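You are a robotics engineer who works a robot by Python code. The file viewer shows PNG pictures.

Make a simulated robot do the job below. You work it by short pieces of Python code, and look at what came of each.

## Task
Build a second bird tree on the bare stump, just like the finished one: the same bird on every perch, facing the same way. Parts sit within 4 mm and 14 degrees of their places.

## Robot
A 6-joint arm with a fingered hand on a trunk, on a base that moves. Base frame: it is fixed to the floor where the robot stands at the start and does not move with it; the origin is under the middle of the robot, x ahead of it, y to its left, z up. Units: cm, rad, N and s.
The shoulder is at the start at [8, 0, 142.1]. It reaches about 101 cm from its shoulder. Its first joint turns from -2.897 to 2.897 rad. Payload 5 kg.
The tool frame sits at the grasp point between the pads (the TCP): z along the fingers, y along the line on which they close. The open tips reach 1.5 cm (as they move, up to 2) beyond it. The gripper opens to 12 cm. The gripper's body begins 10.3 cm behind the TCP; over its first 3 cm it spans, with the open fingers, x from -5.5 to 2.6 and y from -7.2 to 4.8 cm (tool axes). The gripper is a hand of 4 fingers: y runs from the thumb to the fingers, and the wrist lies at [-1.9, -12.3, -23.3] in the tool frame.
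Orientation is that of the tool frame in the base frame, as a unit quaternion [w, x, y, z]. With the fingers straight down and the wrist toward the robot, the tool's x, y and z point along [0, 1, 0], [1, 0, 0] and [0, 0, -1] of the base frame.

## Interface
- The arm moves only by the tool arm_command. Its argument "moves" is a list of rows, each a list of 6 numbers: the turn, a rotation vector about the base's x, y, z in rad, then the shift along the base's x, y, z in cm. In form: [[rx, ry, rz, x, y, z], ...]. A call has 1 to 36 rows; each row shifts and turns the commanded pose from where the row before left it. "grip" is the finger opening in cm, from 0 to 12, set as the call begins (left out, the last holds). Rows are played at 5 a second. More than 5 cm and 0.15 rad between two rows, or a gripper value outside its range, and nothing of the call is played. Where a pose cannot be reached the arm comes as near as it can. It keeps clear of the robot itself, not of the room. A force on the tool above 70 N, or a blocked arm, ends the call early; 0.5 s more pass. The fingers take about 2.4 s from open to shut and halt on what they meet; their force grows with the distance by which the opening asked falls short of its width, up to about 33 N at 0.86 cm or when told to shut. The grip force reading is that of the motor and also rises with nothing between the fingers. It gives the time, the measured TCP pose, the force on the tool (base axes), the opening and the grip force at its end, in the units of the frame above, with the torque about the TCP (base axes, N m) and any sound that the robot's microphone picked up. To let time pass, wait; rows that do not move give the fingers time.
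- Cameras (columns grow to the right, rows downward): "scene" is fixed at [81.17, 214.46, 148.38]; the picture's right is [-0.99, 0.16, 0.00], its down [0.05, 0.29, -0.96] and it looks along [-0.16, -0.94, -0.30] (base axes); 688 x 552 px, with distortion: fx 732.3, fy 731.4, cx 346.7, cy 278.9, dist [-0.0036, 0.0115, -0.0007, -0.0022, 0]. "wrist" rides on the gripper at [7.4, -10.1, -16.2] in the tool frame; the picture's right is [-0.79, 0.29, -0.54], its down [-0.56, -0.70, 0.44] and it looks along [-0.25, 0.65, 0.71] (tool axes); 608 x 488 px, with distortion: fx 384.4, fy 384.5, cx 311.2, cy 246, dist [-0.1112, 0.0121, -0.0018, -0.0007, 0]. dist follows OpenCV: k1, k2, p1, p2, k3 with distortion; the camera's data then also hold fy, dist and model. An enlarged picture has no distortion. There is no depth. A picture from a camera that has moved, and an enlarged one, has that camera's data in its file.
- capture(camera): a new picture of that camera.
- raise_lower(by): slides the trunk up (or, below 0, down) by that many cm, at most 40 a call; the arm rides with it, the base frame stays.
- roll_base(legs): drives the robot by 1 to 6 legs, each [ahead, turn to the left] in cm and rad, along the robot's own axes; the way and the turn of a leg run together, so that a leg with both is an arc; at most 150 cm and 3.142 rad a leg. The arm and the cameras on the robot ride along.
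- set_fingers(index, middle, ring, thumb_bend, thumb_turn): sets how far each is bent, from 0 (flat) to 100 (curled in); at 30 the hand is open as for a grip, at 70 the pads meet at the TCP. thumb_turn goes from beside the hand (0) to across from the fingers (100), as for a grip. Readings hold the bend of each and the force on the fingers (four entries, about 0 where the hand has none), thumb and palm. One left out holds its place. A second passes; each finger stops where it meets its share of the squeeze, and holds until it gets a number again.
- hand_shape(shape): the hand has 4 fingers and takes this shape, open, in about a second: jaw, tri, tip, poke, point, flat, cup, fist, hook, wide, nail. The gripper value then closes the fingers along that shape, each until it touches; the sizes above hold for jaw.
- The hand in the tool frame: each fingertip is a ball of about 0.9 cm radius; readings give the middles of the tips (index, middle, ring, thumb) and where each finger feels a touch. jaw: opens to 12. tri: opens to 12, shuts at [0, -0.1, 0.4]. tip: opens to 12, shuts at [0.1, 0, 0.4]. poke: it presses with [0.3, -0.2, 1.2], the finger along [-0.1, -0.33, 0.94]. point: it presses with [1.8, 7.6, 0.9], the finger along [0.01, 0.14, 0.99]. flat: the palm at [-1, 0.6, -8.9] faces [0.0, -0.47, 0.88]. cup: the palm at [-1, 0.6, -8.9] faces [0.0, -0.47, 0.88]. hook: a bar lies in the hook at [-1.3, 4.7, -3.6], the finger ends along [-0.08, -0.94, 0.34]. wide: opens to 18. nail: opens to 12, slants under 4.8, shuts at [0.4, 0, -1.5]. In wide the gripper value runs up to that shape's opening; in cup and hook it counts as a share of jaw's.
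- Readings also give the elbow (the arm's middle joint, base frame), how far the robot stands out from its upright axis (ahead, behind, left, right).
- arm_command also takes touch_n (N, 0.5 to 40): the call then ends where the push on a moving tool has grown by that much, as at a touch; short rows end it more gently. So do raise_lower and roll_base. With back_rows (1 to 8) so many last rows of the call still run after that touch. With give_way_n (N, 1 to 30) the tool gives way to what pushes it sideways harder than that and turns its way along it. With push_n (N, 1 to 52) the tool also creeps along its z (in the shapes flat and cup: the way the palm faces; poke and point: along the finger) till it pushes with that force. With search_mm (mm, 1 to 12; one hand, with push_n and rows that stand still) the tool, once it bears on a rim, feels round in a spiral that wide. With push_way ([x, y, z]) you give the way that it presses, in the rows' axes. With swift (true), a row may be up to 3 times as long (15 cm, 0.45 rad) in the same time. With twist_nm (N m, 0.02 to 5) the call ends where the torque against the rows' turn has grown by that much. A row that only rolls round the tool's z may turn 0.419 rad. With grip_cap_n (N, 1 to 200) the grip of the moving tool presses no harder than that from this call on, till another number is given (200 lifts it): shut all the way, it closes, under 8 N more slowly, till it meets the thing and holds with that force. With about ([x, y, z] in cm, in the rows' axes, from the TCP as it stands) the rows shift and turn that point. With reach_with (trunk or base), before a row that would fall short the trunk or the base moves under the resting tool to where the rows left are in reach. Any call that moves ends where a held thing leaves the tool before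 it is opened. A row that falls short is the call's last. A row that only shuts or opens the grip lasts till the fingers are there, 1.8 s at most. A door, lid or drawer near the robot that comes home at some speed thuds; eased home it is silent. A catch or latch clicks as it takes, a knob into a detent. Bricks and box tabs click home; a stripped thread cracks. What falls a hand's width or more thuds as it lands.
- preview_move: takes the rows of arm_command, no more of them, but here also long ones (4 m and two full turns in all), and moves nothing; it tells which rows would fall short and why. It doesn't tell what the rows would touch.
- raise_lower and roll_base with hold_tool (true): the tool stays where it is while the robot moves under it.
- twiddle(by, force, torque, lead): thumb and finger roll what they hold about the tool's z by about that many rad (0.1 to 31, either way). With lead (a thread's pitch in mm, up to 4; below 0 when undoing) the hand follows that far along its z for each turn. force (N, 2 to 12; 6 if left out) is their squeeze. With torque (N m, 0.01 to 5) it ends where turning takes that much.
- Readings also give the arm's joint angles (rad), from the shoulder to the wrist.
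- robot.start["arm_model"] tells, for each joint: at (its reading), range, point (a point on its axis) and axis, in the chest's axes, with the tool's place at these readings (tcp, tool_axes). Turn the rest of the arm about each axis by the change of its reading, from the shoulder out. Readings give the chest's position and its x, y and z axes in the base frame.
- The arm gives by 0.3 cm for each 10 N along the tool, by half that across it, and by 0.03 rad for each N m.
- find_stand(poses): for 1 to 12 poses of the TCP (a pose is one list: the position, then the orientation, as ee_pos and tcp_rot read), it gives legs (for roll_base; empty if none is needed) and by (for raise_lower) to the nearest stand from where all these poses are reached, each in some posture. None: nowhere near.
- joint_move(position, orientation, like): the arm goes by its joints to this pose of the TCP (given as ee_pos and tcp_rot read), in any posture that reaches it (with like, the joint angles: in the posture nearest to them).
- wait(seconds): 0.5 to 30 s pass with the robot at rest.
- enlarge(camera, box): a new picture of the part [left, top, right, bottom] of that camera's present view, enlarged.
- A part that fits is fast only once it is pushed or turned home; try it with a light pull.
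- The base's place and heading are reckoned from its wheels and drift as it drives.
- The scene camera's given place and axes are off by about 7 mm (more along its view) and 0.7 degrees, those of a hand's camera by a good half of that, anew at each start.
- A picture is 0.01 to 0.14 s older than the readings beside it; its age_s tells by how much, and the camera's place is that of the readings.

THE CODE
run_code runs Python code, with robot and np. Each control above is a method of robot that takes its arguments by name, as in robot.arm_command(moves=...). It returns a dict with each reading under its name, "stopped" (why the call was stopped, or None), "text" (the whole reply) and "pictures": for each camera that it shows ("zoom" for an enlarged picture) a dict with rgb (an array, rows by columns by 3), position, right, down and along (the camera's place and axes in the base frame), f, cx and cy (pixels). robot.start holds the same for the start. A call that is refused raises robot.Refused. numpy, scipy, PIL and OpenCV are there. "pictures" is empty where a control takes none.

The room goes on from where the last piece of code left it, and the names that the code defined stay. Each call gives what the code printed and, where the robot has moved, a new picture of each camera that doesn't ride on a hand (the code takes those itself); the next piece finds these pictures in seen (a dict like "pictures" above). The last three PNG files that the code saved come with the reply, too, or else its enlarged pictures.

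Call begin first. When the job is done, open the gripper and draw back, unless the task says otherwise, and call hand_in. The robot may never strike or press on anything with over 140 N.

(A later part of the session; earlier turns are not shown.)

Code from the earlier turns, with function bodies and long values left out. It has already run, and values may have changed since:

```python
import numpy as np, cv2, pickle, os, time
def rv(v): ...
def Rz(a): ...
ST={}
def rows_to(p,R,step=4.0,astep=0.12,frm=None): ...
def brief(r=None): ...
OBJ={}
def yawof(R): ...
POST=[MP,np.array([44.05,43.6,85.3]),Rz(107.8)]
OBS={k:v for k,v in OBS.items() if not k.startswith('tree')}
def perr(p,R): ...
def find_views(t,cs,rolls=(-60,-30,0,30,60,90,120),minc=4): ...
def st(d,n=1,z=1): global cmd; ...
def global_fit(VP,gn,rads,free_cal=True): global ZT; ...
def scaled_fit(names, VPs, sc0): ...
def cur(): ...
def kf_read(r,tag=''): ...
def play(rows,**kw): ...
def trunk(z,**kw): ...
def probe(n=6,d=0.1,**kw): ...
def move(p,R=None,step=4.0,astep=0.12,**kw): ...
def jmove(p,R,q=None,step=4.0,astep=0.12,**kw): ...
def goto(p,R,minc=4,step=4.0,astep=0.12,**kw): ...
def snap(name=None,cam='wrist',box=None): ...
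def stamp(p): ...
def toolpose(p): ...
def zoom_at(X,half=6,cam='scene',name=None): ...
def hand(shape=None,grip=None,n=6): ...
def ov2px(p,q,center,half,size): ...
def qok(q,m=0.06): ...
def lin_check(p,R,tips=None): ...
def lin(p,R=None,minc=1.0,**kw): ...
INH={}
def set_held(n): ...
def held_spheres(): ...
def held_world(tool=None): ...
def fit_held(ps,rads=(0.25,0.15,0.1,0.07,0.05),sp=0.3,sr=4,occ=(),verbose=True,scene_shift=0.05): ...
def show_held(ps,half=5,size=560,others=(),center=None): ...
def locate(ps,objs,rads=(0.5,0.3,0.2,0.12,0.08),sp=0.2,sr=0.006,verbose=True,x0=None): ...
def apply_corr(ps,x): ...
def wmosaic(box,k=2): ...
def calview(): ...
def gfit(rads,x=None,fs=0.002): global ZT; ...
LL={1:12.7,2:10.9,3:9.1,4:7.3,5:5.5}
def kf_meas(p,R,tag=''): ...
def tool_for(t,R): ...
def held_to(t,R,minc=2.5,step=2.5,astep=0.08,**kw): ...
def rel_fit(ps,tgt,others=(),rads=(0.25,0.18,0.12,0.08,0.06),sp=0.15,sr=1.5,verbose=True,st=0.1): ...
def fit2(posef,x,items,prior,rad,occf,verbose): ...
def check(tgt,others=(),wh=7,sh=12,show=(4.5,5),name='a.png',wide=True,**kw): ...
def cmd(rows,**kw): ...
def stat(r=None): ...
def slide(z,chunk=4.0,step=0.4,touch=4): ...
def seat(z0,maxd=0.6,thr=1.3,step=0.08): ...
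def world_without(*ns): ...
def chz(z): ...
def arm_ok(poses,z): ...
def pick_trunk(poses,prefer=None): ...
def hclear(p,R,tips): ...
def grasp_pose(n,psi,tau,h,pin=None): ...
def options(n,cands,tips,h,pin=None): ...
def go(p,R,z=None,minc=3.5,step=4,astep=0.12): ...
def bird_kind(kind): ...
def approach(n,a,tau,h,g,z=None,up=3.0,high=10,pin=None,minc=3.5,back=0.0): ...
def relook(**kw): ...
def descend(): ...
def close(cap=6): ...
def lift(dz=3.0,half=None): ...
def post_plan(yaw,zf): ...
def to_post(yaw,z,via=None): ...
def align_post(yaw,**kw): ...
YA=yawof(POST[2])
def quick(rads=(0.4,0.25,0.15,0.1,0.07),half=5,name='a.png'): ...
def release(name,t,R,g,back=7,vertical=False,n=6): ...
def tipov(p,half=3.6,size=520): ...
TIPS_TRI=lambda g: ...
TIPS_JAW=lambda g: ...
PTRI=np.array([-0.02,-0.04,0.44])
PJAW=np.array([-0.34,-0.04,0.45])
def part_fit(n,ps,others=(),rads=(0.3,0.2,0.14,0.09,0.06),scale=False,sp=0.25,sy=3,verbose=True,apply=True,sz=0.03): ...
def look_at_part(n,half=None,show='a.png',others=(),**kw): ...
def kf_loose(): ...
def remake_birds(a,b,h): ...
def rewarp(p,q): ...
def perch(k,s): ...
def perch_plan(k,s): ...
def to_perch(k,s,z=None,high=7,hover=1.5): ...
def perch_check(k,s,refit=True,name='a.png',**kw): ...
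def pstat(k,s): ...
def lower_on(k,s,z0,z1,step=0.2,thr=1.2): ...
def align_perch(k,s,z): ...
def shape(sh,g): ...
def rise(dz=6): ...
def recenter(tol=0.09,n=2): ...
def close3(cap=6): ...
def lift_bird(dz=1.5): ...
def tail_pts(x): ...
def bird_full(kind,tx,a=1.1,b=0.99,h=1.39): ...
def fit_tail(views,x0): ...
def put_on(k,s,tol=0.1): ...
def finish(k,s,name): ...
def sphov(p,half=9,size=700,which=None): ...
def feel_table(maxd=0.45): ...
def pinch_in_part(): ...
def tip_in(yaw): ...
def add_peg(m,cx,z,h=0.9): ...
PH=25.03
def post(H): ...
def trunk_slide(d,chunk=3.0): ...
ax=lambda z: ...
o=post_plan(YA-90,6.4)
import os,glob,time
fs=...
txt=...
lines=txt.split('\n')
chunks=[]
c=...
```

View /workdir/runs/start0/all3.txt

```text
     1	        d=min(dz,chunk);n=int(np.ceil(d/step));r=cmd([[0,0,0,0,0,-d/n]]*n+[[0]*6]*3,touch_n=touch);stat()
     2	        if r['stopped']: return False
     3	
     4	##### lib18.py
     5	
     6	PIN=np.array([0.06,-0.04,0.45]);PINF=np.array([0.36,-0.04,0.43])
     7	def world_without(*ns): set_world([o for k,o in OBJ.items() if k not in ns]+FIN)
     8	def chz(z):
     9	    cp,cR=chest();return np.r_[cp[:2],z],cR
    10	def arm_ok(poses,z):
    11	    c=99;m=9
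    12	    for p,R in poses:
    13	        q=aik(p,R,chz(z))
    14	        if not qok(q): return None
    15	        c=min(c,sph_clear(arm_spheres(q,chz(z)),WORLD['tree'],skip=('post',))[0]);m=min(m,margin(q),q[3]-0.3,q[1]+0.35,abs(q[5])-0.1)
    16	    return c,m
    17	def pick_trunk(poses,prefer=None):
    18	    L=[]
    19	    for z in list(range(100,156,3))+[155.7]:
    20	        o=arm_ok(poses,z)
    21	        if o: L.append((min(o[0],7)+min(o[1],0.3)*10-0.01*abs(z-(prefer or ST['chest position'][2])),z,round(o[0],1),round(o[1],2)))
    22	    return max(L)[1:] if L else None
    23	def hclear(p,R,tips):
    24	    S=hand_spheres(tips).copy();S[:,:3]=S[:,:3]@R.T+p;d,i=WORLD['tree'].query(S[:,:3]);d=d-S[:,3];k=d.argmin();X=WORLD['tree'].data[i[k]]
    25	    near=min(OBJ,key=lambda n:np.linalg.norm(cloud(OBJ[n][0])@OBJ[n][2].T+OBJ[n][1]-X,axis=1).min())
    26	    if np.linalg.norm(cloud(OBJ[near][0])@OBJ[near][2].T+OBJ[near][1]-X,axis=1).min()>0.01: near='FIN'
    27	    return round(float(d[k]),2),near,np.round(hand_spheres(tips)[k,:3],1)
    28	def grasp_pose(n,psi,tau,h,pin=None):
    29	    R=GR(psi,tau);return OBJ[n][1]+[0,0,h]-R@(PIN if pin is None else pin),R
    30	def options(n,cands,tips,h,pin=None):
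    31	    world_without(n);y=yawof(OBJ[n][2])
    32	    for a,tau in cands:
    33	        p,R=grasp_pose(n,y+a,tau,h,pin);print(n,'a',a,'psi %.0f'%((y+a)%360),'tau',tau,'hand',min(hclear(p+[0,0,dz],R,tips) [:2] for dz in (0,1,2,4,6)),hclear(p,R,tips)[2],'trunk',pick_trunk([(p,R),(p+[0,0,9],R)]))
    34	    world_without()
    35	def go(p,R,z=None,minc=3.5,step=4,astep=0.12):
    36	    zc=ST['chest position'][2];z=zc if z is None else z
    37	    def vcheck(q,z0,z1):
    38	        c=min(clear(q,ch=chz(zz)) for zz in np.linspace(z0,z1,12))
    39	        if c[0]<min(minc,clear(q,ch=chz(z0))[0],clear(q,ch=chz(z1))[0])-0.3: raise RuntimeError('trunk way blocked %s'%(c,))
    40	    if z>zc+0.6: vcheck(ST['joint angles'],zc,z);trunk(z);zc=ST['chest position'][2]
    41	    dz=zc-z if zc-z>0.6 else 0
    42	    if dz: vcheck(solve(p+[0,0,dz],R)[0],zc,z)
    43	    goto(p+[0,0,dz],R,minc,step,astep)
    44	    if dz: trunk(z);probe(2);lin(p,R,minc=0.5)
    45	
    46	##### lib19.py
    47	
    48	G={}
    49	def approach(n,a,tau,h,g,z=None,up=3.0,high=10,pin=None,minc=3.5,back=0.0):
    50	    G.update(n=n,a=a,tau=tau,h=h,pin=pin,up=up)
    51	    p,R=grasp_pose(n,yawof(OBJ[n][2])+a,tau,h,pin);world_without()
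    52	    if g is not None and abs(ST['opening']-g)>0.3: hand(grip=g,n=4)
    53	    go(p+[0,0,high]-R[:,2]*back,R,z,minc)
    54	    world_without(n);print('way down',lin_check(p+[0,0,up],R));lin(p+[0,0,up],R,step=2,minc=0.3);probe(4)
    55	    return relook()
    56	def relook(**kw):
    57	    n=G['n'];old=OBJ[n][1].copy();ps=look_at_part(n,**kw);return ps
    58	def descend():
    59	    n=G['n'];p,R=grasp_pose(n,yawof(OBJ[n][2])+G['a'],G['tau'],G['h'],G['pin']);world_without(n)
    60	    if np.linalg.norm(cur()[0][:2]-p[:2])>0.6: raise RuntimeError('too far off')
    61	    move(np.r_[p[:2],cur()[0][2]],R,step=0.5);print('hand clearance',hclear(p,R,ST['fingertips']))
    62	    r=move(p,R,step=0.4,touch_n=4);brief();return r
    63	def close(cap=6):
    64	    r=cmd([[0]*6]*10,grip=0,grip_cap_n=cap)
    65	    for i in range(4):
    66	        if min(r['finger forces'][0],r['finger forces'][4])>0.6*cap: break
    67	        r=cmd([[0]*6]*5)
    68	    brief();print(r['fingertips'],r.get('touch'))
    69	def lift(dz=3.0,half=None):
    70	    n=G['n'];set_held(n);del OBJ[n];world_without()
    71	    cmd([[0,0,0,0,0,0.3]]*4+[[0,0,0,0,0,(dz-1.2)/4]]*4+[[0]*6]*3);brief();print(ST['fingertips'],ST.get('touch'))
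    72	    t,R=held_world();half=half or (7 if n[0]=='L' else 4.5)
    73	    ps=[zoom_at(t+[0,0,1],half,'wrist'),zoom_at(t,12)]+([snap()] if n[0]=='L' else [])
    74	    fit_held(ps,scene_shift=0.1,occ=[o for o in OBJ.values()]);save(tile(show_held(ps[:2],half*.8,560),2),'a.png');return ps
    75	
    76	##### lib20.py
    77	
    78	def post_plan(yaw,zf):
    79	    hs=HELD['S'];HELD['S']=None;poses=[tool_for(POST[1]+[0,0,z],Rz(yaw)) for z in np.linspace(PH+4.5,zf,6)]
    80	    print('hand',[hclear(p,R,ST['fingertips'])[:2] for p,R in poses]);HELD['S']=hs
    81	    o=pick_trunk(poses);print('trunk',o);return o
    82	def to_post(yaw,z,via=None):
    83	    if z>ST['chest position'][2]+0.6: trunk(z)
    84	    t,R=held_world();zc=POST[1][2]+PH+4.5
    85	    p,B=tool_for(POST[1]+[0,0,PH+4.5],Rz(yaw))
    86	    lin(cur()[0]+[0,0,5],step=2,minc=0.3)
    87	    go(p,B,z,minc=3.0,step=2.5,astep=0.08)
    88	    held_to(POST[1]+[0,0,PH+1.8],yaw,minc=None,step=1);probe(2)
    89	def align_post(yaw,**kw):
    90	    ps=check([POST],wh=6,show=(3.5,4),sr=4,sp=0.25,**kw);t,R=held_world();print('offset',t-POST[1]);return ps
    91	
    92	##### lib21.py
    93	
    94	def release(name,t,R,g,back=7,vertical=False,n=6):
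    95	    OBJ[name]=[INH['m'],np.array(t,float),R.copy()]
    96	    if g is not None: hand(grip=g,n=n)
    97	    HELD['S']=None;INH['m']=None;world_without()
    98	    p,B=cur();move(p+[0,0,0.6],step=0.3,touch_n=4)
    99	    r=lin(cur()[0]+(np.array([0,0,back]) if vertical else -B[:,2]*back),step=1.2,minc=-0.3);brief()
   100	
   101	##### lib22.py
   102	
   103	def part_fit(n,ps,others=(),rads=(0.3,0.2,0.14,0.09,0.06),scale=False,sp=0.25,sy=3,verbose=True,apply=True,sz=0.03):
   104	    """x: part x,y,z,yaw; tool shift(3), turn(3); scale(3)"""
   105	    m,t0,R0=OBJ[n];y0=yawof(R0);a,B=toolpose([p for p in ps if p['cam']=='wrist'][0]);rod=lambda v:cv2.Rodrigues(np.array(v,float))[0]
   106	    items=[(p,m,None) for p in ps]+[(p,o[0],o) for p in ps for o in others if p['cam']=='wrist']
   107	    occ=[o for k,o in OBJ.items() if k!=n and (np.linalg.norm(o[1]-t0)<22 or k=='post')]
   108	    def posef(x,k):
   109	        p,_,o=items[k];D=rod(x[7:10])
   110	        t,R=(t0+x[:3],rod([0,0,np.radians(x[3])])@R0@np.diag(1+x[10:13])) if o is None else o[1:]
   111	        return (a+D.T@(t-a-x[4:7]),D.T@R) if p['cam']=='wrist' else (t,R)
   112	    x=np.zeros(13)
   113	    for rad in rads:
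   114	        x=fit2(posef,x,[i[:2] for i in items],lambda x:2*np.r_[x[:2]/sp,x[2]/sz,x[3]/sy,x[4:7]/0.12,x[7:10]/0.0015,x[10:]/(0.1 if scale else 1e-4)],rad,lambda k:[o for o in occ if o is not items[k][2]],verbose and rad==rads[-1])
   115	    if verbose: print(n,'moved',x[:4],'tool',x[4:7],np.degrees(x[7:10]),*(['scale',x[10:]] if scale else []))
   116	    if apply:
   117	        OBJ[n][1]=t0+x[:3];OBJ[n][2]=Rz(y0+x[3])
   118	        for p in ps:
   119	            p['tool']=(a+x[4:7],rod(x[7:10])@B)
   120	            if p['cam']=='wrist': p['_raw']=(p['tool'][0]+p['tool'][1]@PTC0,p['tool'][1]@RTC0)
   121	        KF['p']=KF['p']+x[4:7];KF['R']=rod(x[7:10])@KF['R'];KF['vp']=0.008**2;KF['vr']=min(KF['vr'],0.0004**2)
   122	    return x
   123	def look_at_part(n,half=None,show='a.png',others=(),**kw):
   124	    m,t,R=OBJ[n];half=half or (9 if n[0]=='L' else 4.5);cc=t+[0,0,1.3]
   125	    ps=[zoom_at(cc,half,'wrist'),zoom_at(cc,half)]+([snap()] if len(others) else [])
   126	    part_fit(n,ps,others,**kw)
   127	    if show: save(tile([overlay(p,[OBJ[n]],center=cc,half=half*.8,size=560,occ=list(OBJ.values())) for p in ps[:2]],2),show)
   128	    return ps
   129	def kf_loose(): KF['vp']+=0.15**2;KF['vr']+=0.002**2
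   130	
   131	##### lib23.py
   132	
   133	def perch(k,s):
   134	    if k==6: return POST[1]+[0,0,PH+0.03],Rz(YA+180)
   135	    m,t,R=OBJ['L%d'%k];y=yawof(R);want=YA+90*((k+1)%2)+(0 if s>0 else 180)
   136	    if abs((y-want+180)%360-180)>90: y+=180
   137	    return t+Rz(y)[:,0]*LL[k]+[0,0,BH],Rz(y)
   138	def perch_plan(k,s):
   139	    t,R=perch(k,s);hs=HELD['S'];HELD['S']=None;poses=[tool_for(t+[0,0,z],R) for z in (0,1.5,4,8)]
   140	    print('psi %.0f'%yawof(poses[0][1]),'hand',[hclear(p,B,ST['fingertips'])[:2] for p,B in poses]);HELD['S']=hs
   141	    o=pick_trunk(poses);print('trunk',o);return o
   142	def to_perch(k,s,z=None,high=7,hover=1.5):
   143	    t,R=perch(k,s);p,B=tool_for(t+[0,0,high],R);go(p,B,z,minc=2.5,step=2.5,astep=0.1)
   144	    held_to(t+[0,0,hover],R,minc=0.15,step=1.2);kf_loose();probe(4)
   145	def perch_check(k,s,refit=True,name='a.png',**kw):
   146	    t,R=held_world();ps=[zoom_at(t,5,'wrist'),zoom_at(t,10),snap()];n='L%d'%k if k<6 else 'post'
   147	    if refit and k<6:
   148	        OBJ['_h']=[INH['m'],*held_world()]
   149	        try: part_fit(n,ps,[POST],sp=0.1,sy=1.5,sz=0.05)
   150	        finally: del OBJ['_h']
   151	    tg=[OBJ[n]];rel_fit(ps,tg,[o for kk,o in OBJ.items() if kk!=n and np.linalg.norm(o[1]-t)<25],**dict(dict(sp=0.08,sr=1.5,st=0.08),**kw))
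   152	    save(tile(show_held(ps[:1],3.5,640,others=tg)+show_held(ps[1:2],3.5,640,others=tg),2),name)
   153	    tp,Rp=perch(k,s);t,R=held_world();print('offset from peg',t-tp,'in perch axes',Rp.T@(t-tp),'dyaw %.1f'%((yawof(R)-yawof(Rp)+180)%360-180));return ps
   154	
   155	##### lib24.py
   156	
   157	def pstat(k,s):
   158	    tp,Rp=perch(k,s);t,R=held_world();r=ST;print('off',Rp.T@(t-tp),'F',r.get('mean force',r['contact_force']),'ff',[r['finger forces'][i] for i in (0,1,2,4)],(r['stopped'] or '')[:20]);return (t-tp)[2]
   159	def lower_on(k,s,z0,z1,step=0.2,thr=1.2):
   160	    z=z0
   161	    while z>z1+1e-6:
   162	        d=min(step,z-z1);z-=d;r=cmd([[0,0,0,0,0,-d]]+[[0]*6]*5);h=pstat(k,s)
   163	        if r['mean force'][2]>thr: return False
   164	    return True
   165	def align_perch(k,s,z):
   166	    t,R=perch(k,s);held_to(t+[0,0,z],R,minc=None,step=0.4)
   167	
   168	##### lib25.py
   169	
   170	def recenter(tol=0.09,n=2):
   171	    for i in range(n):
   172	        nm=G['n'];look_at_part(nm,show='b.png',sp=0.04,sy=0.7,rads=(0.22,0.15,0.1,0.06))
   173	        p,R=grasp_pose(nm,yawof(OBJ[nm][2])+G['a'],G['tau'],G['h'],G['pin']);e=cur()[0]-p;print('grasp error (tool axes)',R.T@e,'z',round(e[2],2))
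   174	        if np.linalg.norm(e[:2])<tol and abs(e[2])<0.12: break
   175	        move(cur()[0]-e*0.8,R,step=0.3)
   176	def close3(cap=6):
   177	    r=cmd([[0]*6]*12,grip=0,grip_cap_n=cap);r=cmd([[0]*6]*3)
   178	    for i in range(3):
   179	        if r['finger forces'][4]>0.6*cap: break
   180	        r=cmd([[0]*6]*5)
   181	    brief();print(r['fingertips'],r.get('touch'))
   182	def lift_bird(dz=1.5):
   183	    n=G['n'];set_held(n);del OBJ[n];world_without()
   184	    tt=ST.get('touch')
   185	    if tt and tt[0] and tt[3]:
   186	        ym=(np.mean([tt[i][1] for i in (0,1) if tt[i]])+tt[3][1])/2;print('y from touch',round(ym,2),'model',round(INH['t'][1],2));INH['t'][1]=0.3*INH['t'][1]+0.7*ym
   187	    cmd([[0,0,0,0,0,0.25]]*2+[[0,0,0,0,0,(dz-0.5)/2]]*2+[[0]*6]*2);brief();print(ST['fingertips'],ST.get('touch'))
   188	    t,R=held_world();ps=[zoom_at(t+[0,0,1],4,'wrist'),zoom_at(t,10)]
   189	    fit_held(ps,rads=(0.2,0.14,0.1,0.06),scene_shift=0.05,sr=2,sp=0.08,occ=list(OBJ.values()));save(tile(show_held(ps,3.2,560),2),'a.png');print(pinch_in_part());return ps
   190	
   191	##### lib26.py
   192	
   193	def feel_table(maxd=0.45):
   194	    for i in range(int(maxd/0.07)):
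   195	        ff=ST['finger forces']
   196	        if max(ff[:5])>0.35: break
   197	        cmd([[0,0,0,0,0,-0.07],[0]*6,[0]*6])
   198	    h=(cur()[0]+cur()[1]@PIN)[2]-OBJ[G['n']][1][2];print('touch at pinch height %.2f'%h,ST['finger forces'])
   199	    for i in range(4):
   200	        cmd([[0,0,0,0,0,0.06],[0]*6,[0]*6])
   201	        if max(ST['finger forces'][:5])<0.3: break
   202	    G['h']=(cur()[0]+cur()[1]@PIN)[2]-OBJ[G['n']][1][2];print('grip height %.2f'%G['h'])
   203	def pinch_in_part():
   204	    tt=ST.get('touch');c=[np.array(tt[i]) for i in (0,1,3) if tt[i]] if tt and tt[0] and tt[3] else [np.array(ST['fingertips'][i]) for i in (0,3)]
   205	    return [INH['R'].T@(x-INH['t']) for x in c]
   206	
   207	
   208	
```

```python
print(PTRI,PJAW,LL,OBS)
print({k:ST[k] for k in ST if k!='text'})
ps=align_post(YA-90)
```

```text
[-0.02 -0.04  0.44] [-0.34 -0.04  0.45] {1: 12.7, 2: 10.9, 3: 9.1, 4: 7.3, 5: 5.5} {'post': (44, 43.6, 1.5, 0, 112), 'stump': (44, 43.6, 8, 0, 85.5), 'table': (60, 30, 300, 0, np.float64(81.86791881033751)), 'board': (72, 112, 22, 0, 112), 'stump2': (83.6, 15, 8, 0, 85.5)}
{'stopped': None, 't': 548.3, 'ee_pos': [43.74, 43.65, 115.3], 'tcp_rot': [-0.098, 0.829, 0.523, 0.173], 'contact_force': [-0.1, 1.1, 0.2], 'torque': [0.01, 0.02, -0.01], 'opening': 2.51, 'grasp_force': 5.9, 'shape': 'tri', 'bend': [63.0, 60.0, 100.0, 62.0, 100.0], 'finger forces': [2.4, 4.3, 0.0, 0.1, 6.2, 0.1], 'fingertips': [[1.17, 1.94, 0.49], [-1.11, 2.36, 0.47], [-3.37, -0.48, -7.74], [-0.05, -2.13, 0.33]], 'joint angles': [-1.107, 0.284, 0.0, 1.963, -0.672, -1.778, 1.382], 'elbow': [14.96, 13.61, 117.4], 'trunk travel left (down, up)': [-83.6, 0.4], 'robot x, y, heading': [0.3, -0.17, 0.003], 'stands out': [49.6, 29.6, 50.7, 33.8], 'chest position': [-0.02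, 0.01, 155.49], 'chest axes': [[1.0, 0.0, 0.0], [0.0, 1.0, -0.0002], [0.0, 0.0002, 1.0]], 'arm_model': {'at': [-1.70309, 1.04842, 0.0, 0.98367, -0.72117, -2.0101, 1.37689], 'range': [[-2.86234, 2.86234], [-1.15192, 2.16421], [0.0, 0.0], [0.03491, 2.56563], [-2.86234, 2.86234], [-2.00713, 2.00713], [-3.00197, 3.00197]], 'point': [[8.0, -0.04, 10.51], [8.0, -0.04, 0.01], [6.6, 10.46, -6.08], [3.09, 36.85, -16.94], [1.57, 48.22, -15.56], [-1.16, 68.73, -5.27], [3.06, 68.74, -10.86]], 'axis': [[0.0, 0.0003, -1.0], [0.9913, 0.132, 0.0001], [0.0, 0.0, 0.0], [0.9913, 0.132, 0.0001], [-0.1182, 0.8875, 0.4454], [0.7832, -0.1924, 0.5912], [0.6027, 0.0015, -0.798]], 'slides': [False, False, False, False, False, False, False], 'tcp': [11.16, 70.71, -28.55], 'tool_axes': [[-0.0011, 1.0, 0.0011], [1.0, 0.0011, 0.0011], [0.0011, 0.0011, -1.0]]}, "joints allow a turn about the tool's z of": [0.349, -3.142], 'out of reach, approached as far as the arm can': 'row 20 (row 20: the arm is stretched; short by 1.2 cm and 0.017 rad)', 'stopped in row 6': "the force on the tool changed by as much as was asked; the commanded pose now lies on the row's line, as far along as the tool got", 'touch': [[0.76, 1.41, 0.32], [-0.91, 1.74, 0.47], None, [-0.04, -1.4, 0.26]]}
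   fit [(187, 140, 143, 0.28), (188, 208, 237, 0.32), (189, 140, 143, 0.26), (187, 197, 200, 0.12), (188, 196, 196, 0.4), (189, 316, 402, 0.32)]
in-hand change [-0.009  0.019  0.028  0.005  0.046 -0.001] tool [-0.018  0.012  0.042] [-0.05  -0.065 -0.004] scene [ 0.045 -0.005 -0.009] 
 held at [ 43.86   43.777 112.658] yaw 16.36 tilt [-0.145 -3.252]
offset [-0.275  0.127 27.164]
at 548 s; pictures: a.png
```

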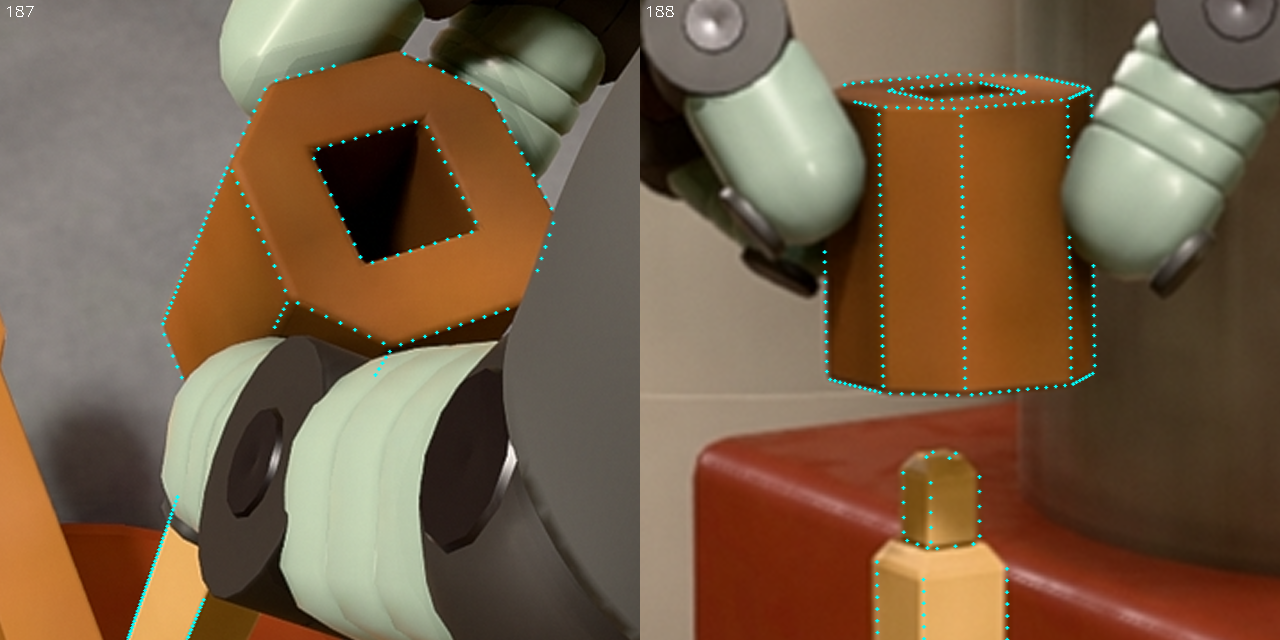

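```python
held_to(POST[1]+[0,0,PH+1.6],YA-90,minc=None,step=0.4,astep=0.03);probe(2)
ps=align_post(YA-90)
p,B=cur();print('tau',np.degrees(np.arcsin(B[2,0])), 'psi',yawof(B), 'roll',np.degrees(np.arcsin(B[2,1])));print(pinch_in_part(),ST['finger forces'])
```

```text
KF rot jump [-0.223  0.715  0.188]
   fit [(190, 140, 143, 0.24), (191, 211, 238, 0.28), (192, 141, 143, 0.28), (190, 220, 220, 0.16), (191, 205, 205, 0.36), (192, 355, 428, 0.37)]
in-hand change [-0.002  0.011  0.01  -0.113  0.093 -0.075] tool [ 0.012  0.009 -0.027] [-0.1   -0.074 -0.005] scene [ 0.042 -0.002 -0.028] 
 held at [ 44.139  43.639 112.076] yaw 17.61 tilt [0.485 0.303]
offset [ 0.005 -0.011 26.582]
tau 19.245838949868418 psi 66.28881557090679 roll 2.027712720842995
[array([ 1.486, -0.084,  2.949]), array([ 0.746, -1.391,  2.074]), array([-1.038,  1.195,  2.444])] [2.4, 4.2, 0.0, 0.0, 6.3, 0.0]
at 550 s; pictures: scene, a.png
```

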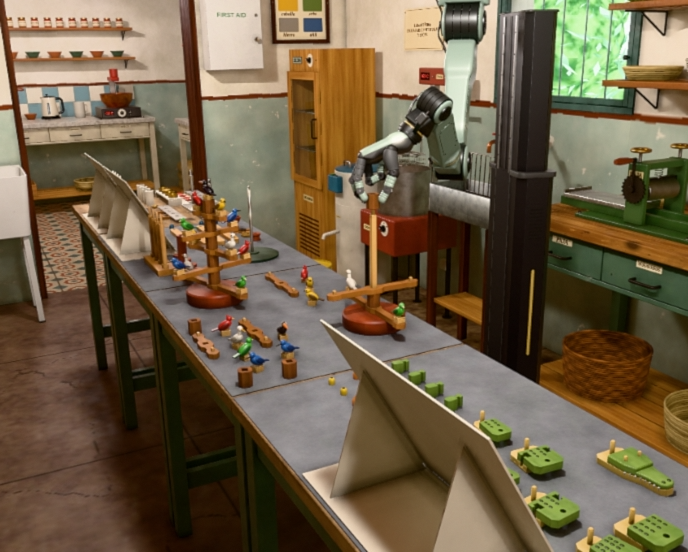

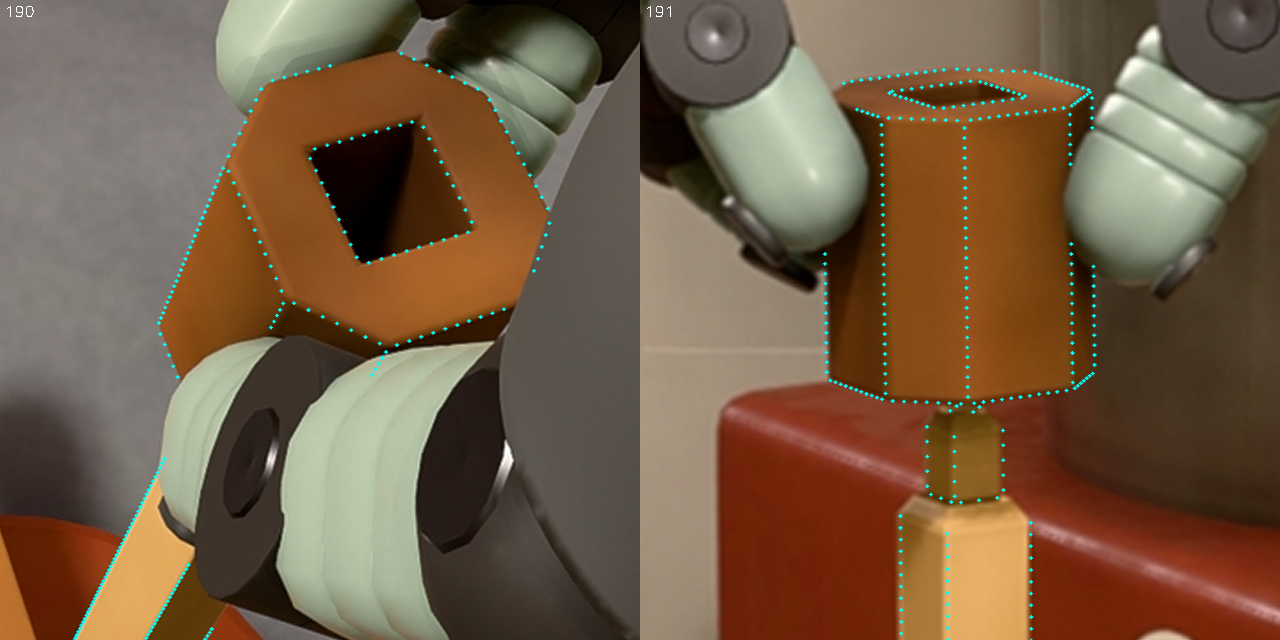

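```python
r=held_to(POST[1]+[0,0,PH+0.2],YA-90,minc=None,step=0.3,touch_n=3);stat()
ps=check([POST],wh=5,show=(2.5,4),sr=2,name='b.png');e=held_world()[0]-POST[1];print('offset',e)
if np.linalg.norm(e[:2])<0.12:
    for i in range(3):
        r=cmd([[0,0,0,0,0,-0.25]]*4+[[0]*6]*3,touch_n=3);stat()
        if r['stopped']: break
    ps=check([POST],wh=5,show=(3.5,4),sr=2)
```

```text
z 25.23 off [ 0.001 -0.001] F [-0.5, -0.3, -0.1] T [0.0, 0.02, 0.03] ff 2.3 6.3 tips [1.17, 1.94, 0.49] [-0.05, -2.13, 0.33] 
   fit [(193, 140, 143, 0.25), (194, 208, 236, 0.3), (195, 141, 143, 0.28), (193, 126, 127, 0.21), (194, 212, 213, 0.37), (195, 317, 398, 0.33)]
in-hand change [ 0.002 -0.005  0.003  0.111  0.12   0.005] tool [-0.06   0.016  0.046] [-0.01  -0.053  0.006] scene [ 0.039 -0.01   0.008] 
 held at [ 44.074  43.67  110.765] yaw 17.44 tilt [-0.001 -0.165]
offset [-0.061  0.021 25.272]
z 24.27 off [-0.058  0.018] F [-0.08, -0.09, -0.55] T [0.0, 0.0, 0.01] ff 2.5 6.3 tips [1.17, 1.94, 0.49] [-0.05, -2.13, 0.33] 
z 23.27 off [-0.054  0.017] F [-0.12, 0.27, -0.47] T [0.0, 0.02, 0.0] ff 2.3 5.4 tips [1.17, 1.94, 0.49] [0.03, -2.28, 0.36] 
z 22.27 off [-0.052  0.016] F [0.16, -0.27, -0.15] T [-0.02, -0.04, -0.01] ff 2.2 5.5 tips [1.17, 1.94, 0.49] [0.03, -2.28, 0.36] 
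   fit [(196, 139, 144, 0.37), (197, 204, 233, 0.36), (198, 139, 144, 0.3), (196, 133, 135, 0.17), (197, 225, 226, 0.36), (198, 278, 349, 0.42)]
in-hand change [-0.038 -0.023  0.015 -0.451 -0.87   0.014] tool [ 0.029  0.021 -0.031] [-0.012 -0.034  0.012] scene [ 0.044 -0.009 -0.003] 
 held at [ 44.083  43.65  107.699] yaw 17.29 tilt [-0.048  0.772]
at 556 s; pictures: scene, b.png, a.png
```

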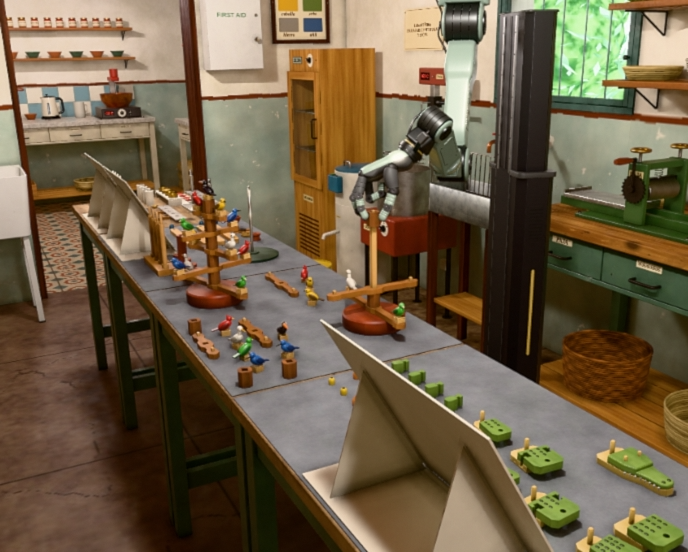

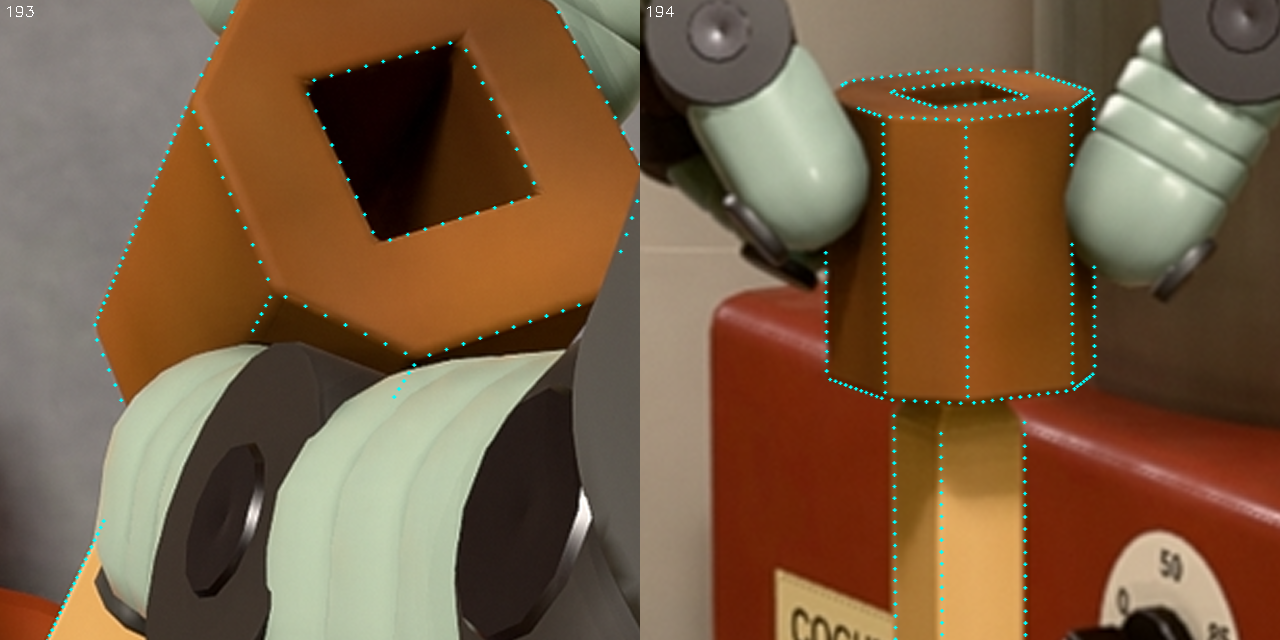

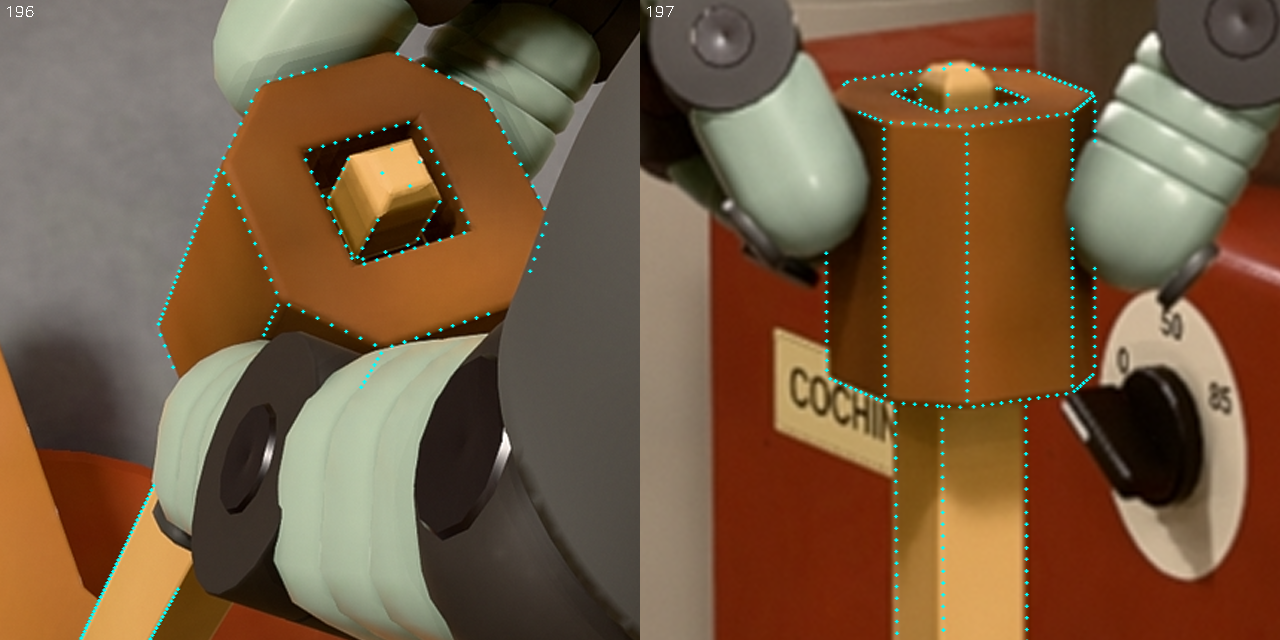

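```python
slide(19.5,chunk=3)
t,R=held_world();p,B=cur();pv=t+R@np.array([0,0,2.45])
ax=B[:,1].copy();ax[2]=0;ax/=np.linalg.norm(ax)
for d in (0,4,8,12):
    D=rv(ax*np.radians(d));B2=D@B
    if B2[2,0]<B[2,0]: D=D.T;B2=D@B
    p2=pv+D@(p-pv);z0=t[2]-POST[1][2]
    poses=[(p2+[0,0,z-z0],B2) for z in (z0,16,13,10,6.4)]
    print(d,'tau %.1f'%np.degrees(np.arcsin(B2[2,0])),[hclear(a,b,ST['fingertips'])[:2] for a,b in poses],arm_ok(poses,ST['chest position'][2]),pick_trunk(poses))
```

```text
z 19.50 off [-0.047 -0.003] F [-0.14, -0.11, -0.16] T [-0.02, 0.04, -0.02] ff 2.2 5.7 tips [1.17, 1.94, 0.49] [0.03, -2.28, 0.36] 
0 tau 19.8 [(0.59, 'post'), (0.59, 'post'), (0.15, 'post'), (-0.22, 'post'), (-0.21, 'post')] (11.45162173225836, 0.3690430969975107) (155.7, 11.5, 0.37)
4 tau 23.8 [(0.58, 'post'), (0.58, 'post'), (0.58, 'post'), (0.5, 'post'), (0.5, 'post')] (12.154115334567205, 0.42926951338388886) (155.7, 12.2, 0.43)
8 tau 27.8 [(0.56, 'post'), (0.56, 'post'), (0.56, 'post'), (0.56, 'post'), (0.56, 'post')] (12.87770910631816, np.float64(0.456617054717724)) (155.7, 12.9, np.float64(0.46))
12 tau 31.8 [(0.54, 'post'), (0.55, 'post'), (0.55, 'post'), (0.54, 'post'), (0.54, 'post')] (13.600721411773758, np.float64(0.4232981283250424)) (155.7, 13.6, np.float64(0.42))
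at 559 s; pictures: scene
```

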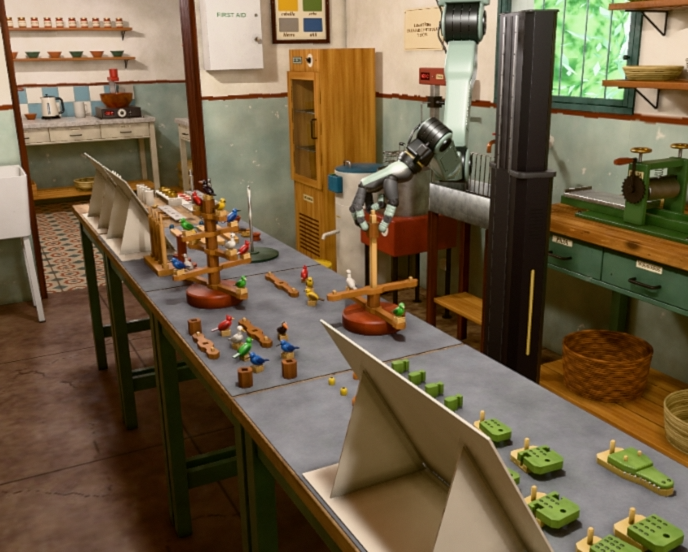

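```python
def lean(d,h=2.45,steps=4):
    t,R=held_world();p,B=cur();pv=t+R@np.array([0,0,h]);ax=B[:,1].copy();ax[2]=0;ax/=np.linalg.norm(ax)
    if (rv(ax*0.01)@B)[2,0]<B[2,0]: ax=-ax
    for i in range(1,steps+1):
        D=rv(ax*np.radians(d*i/steps));r=play(rows_to(pv+D@(p-pv),D@B,1,0.012)+[[0]*6]*3);print(r['mean force'],r['torque'],r['finger forces'],r['fingertips'],r.get('touch'))
        if np.linalg.norm(r['mean force'])>3: break
    a,B=cur();INH['t'],INH['R']=B.T@(t-a),B.T@R;held_spheres()
lean(8)
ps=check([POST],wh=5,show=(3.5,4),sr=3,sp=0.2);p,B=cur();print('tau',np.degrees(np.arcsin(B[2,0])),held_world()[0]-POST[1],pinch_in_part())
```

```text
[-0.45, 0.11, -0.16] [-0.04, -0.02, 0.01] [2.1, 4.3, 0.0, 0.0, 5.8, 0.0] [[1.17, 1.94, 0.49], [-1.16, 2.33, 0.4], [-3.37, -0.48, -7.74], [0.03, -2.28, 0.36]] [[0.7, 1.31, 0.3], [-0.98, 1.53, 0.53], None, [0.02, -1.52, 0.41]]
[-0.59, 0.93, -0.39] [0.0, -0.01, 0.03] [2.3, 4.3, 0.0, 0.0, 6.2, 0.1] [[1.17, 1.94, 0.49], [-1.16, 2.33, 0.4], [-3.37, -0.48, -7.74], [-0.15, -2.24, 0.49]] [[0.64, 1.38, 0.28], [-0.94, 1.63, 0.44], None, [-0.09, -1.54, 0.5]]
[1.0, 0.23, 0.02] [-0.05, -0.03, 0.02] [2.9, 5.1, 0.0, 0.0, 5.8, 0.1] [[1.08, 1.9, 0.47], [-1.16, 2.33, 0.4], [-3.37, -0.48, -7.74], [0.07, -2.26, 0.39]] [[0.72, 1.38, 0.23], [-1.05, 1.58, 0.54], None, [-0.17, -1.48, 0.35]]
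[0.81, -0.71, -0.36] [-0.02, 0.01, 0.04] [2.2, 5.2, 0.1, 0.0, 5.7, 0.1] [[1.08, 1.9, 0.47], [-1.16, 2.33, 0.4], [-3.37, -0.48, -7.74], [0.07, -2.26, 0.39]] [[0.69, 1.45, 0.24], [-0.99, 1.75, 0.39], None, [-0.09, -1.54, 0.37]]
   fit [(199, 108, 115, 0.43), (200, 180, 210, 0.35), (201, 109, 115, 0.33), (199, 80, 80, 0.46), (200, 277, 277, 0.28), (201, 192, 279, 0.34)]
in-hand change [-0.027  0.02   0.002  0.386  1.676  0.086] tool [0.028 0.022 0.021] [ 0.158 -0.044  0.004] scene [ 0.039 -0.005 -0.014] 
 held at [ 44.136  43.675 104.995] yaw 17.46 tilt [-0.45  -1.086]
tau 27.976330628408046 [ 0.002  0.025 19.501] [array([ 1.505, -0.19 ,  2.981]), array([ 0.79 , -1.475,  2.102]), array([-1.118,  1.338,  2.389])]
at 564 s; pictures: scene, a.png
```

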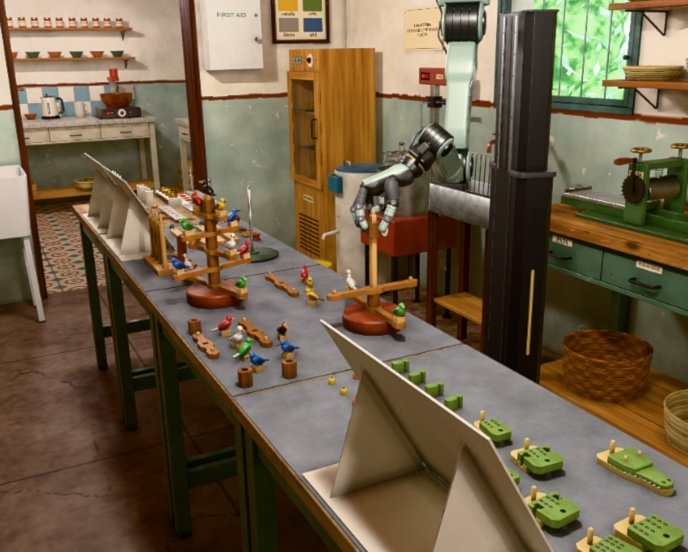

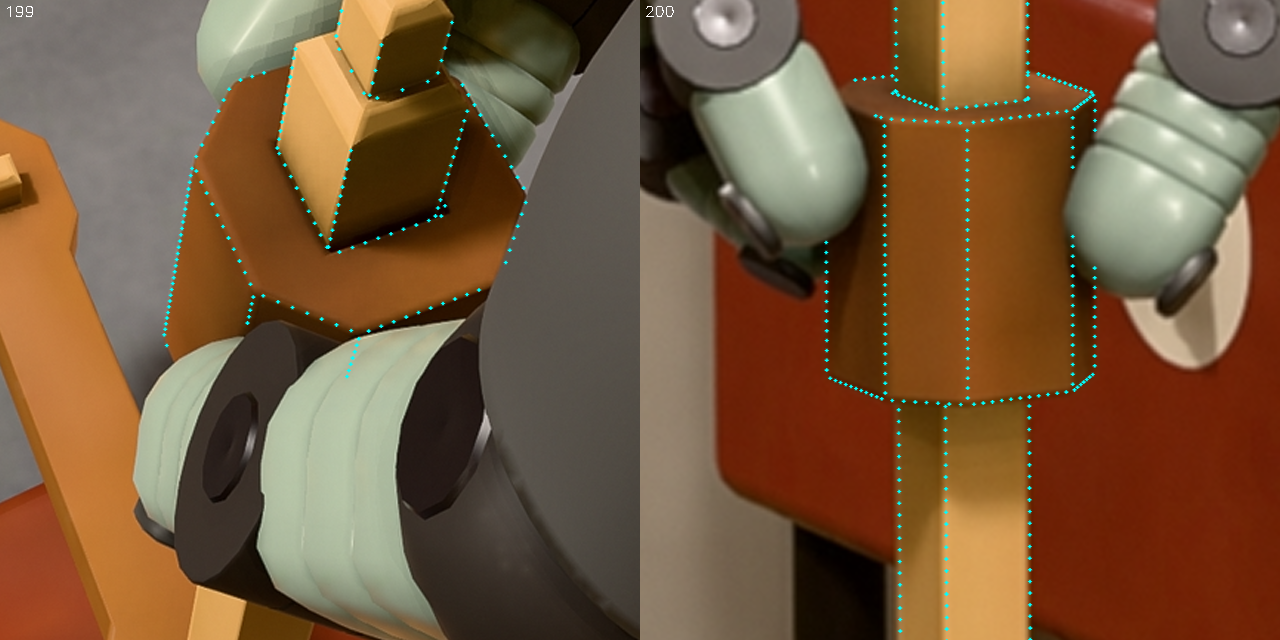

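```python
ok=slide(7.0,chunk=3.2)
ps=check([POST],others=[OBJ['L2'],OBJ['L1'],OBJ['s1']],wh=5,show=(3.5,4),sr=3,sp=0.2);print(ok,held_world()[0]-POST[1])
```

```text
z 16.30 off [0.002 0.024] F [0.72, 1.21, 0.47] T [0.04, 0.01, -0.01] ff 2.3 6.0 tips [1.17, 1.98, 0.5] [-0.01, -2.2, 0.45] 
z 13.09 off [0.004 0.019] F [0.2, 2.2, 1.14] T [-0.02, 0.0, 0.04] ff 2.7 6.0 tips [1.17, 1.98, 0.5] [-0.01, -2.2, 0.45] 
z 9.89 off [0.003 0.018] F [1.17, 2.1, 0.85] T [0.01, -0.04, 0.04] ff 2.5 5.8 tips [1.17, 1.98, 0.5] [0.03, -2.23, 0.38] 
z 7.00 off [0.012 0.013] F [0.0, 1.97, 1.09] T [0.01, 0.03, 0.0] ff 2.2 6.0 tips [1.17, 1.98, 0.5] [0.09, -2.18, 0.41] 
   fit [(202, 59, 116, 1.17), (203, 88, 206, 0.6), (204, 71, 116, 0.61), (202, 51, 63, 0.28), (203, 158, 168, 0.31), (204, 272, 280, 0.27)]
in-hand change [-0.101  0.002 -0.025 -1.755 -3.402  1.004] tool [0.049 0.052 0.1  ] [ 0.151 -0.048 -0.031] scene [ 0.082 -0.023  0.025] 
 held at [44.153 43.563 92.561] yaw 15.60 tilt [-0.034  2.211]
True [ 0.019 -0.087  7.067]
at 573 s; pictures: scene, a.png
```

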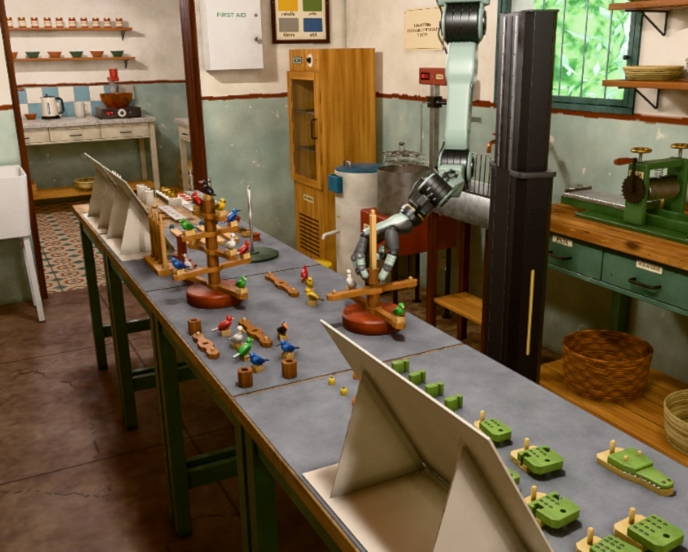

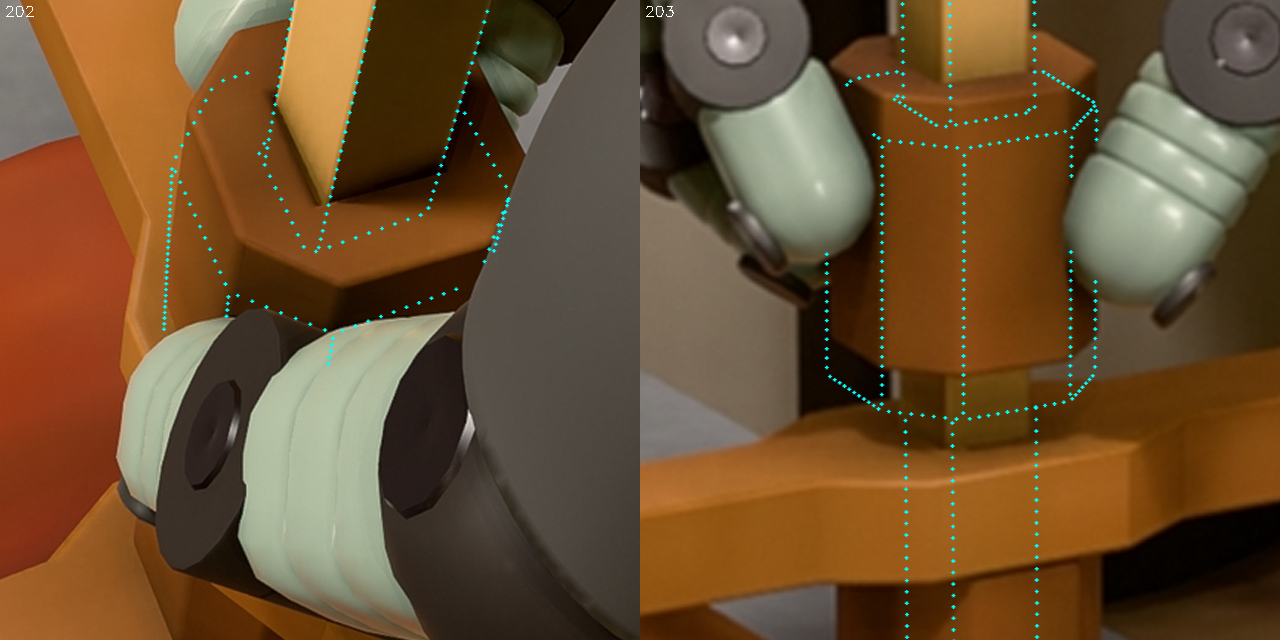

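```python
a,B=cur();t=POST[1]+[0,0,7.62];INH['t'],INH['R']=B.T@(t-a),B.T@Rz(YA-90)
r=cmd([[0,0,0,0,0.07,0]]+[[0]*6]*6);stat()
a,B=cur();INH['t'],INH['R']=B.T@(t-a),B.T@Rz(YA-90)
ps=check([POST,OBJ['L2']],others=[OBJ['L1'],OBJ['s1']],wh=5,show=(3.5,4),sr=2,sp=0.2);print(held_world()[0]-POST[1],pinch_in_part())
```

```text
z 7.62 off [0.002 0.067] F [-0.28, 1.02, 0.77] T [0.0, -0.04, 0.04] ff 1.4 5.6 tips [1.17, 1.98, 0.5] [0.09, -2.18, 0.41] 
   fit [(205, 110, 135, 0.48), (206, 183, 212, 0.26), (207, 122, 135, 0.4), (205, 58, 61, 0.44), (205, 53, 53, 0.62), (206, 178, 179, 0.39), (206, 392, 444, 0.49), (207, 273, 275, 0.28), (207, 203, 207, 0.36)]
in-hand change [ 0.071  0.051 -0.115 -1.584 -0.576  3.295] tool [-0.046 -0.006 -0.173] [-0.005  0.041 -0.025] scene [ 0.084 -0.017  0.026] 
 held at [44.126 43.623 93.073] yaw 13.68 tilt [0.38  0.323]
[-0.008 -0.027  7.58 ] [array([1.481, 0.119, 2.291]), array([ 0.916, -1.3  ,  1.25 ]), array([-0.982,  1.35 ,  1.815])]
at 575 s; pictures: scene, a.png
```

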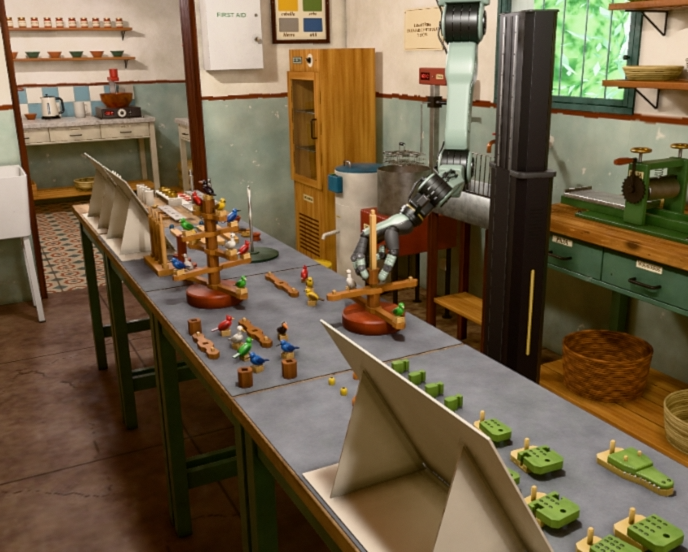

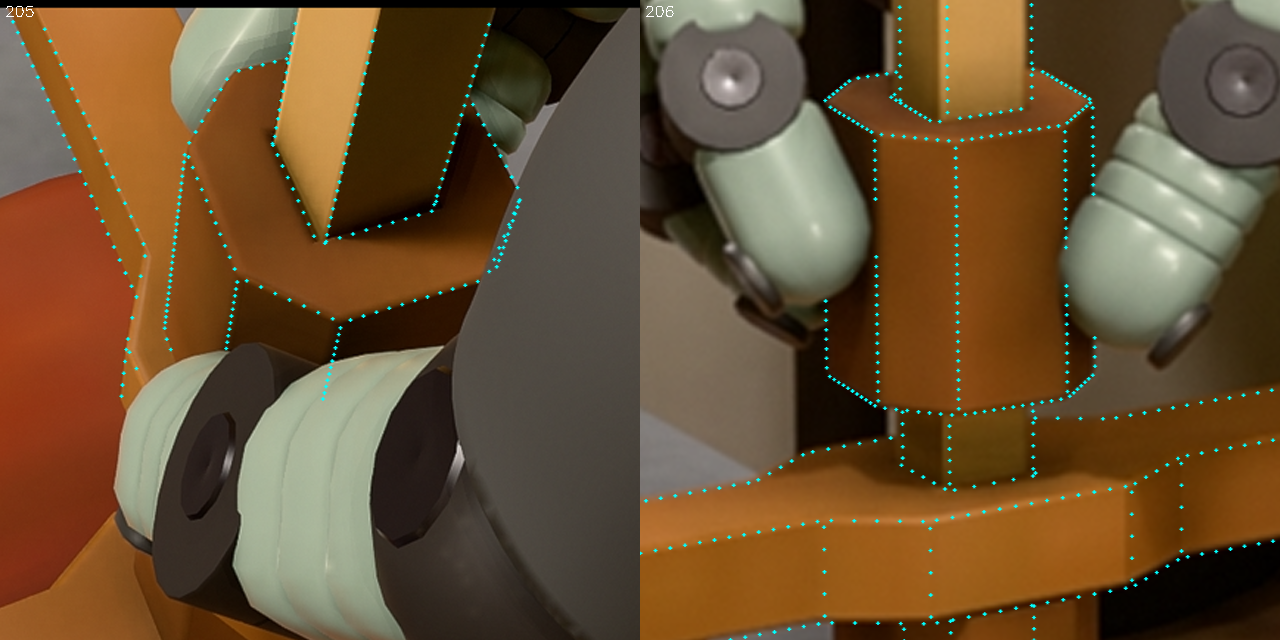

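```python
p,B=cur();print(hclear(p+[0,0,-1.05],B,ST['fingertips']))
r=cmd([[0,0,0,0,0.01,-0.21]]*5+[[0]*6]*4,touch_n=2.5);stat();print(ST['finger forces'])
release('s2',POST[1]+[0,0,6.4],Rz(YA),4.6);kf_loose()
ps=look_at_part('s2',sz=0.2,others=[POST,OBJ['L2']]);print(OBJ['s2'][1]-POST[1])
```

```text
(0.54, 'post', array([-1.1,  2.4,  0.5]))
z 6.54 off [-0.008  0.023] F [1.8, -0.3, 0.2] T [-0.06, -0.03, 0.02] ff 1.2 5.1 tips [1.17, 1.98, 0.5] [-0.02, -2.07, 0.27] stopped in row 6: the force on
[1.2, 4.8, 0.0, 0.0, 5.1, 0.0]
hand tri 4.59 [55.0, 54.0, 95.0, 54.0, 100.0] [[1.15, 3.18, 0.51], [-1.18, 3.33, 0.43], [-3.26, -0.88, -6.63], [0.08, -3.28, 0.26]]
t 581.4 pos [42.51, 40.83, 101.02] F [-0.1, 0.5, -0.3] T [0.01, 0.02, 0.01] open 4.59 gf 0.1 ff [0.0, 0.1, 0.1, 0.0, 0.0, 0.1] stop None
   fit [(208, 179, 186, 0.59), (209, 228, 255, 0.44), (210, 171, 186, 0.3), (208, 102, 163, 0.33), (208, 80, 96, 0.45), (210, 353, 394, 0.36), (210, 268, 280, 0.28)]
s2 moved [ 0.032 -0.004  0.    -1.415] tool [-0.026  0.2    0.031] [ 0.009  0.016 -0.001]
[ 0.032 -0.004  6.4  ]
at 581 s; pictures: scene, a.png
```

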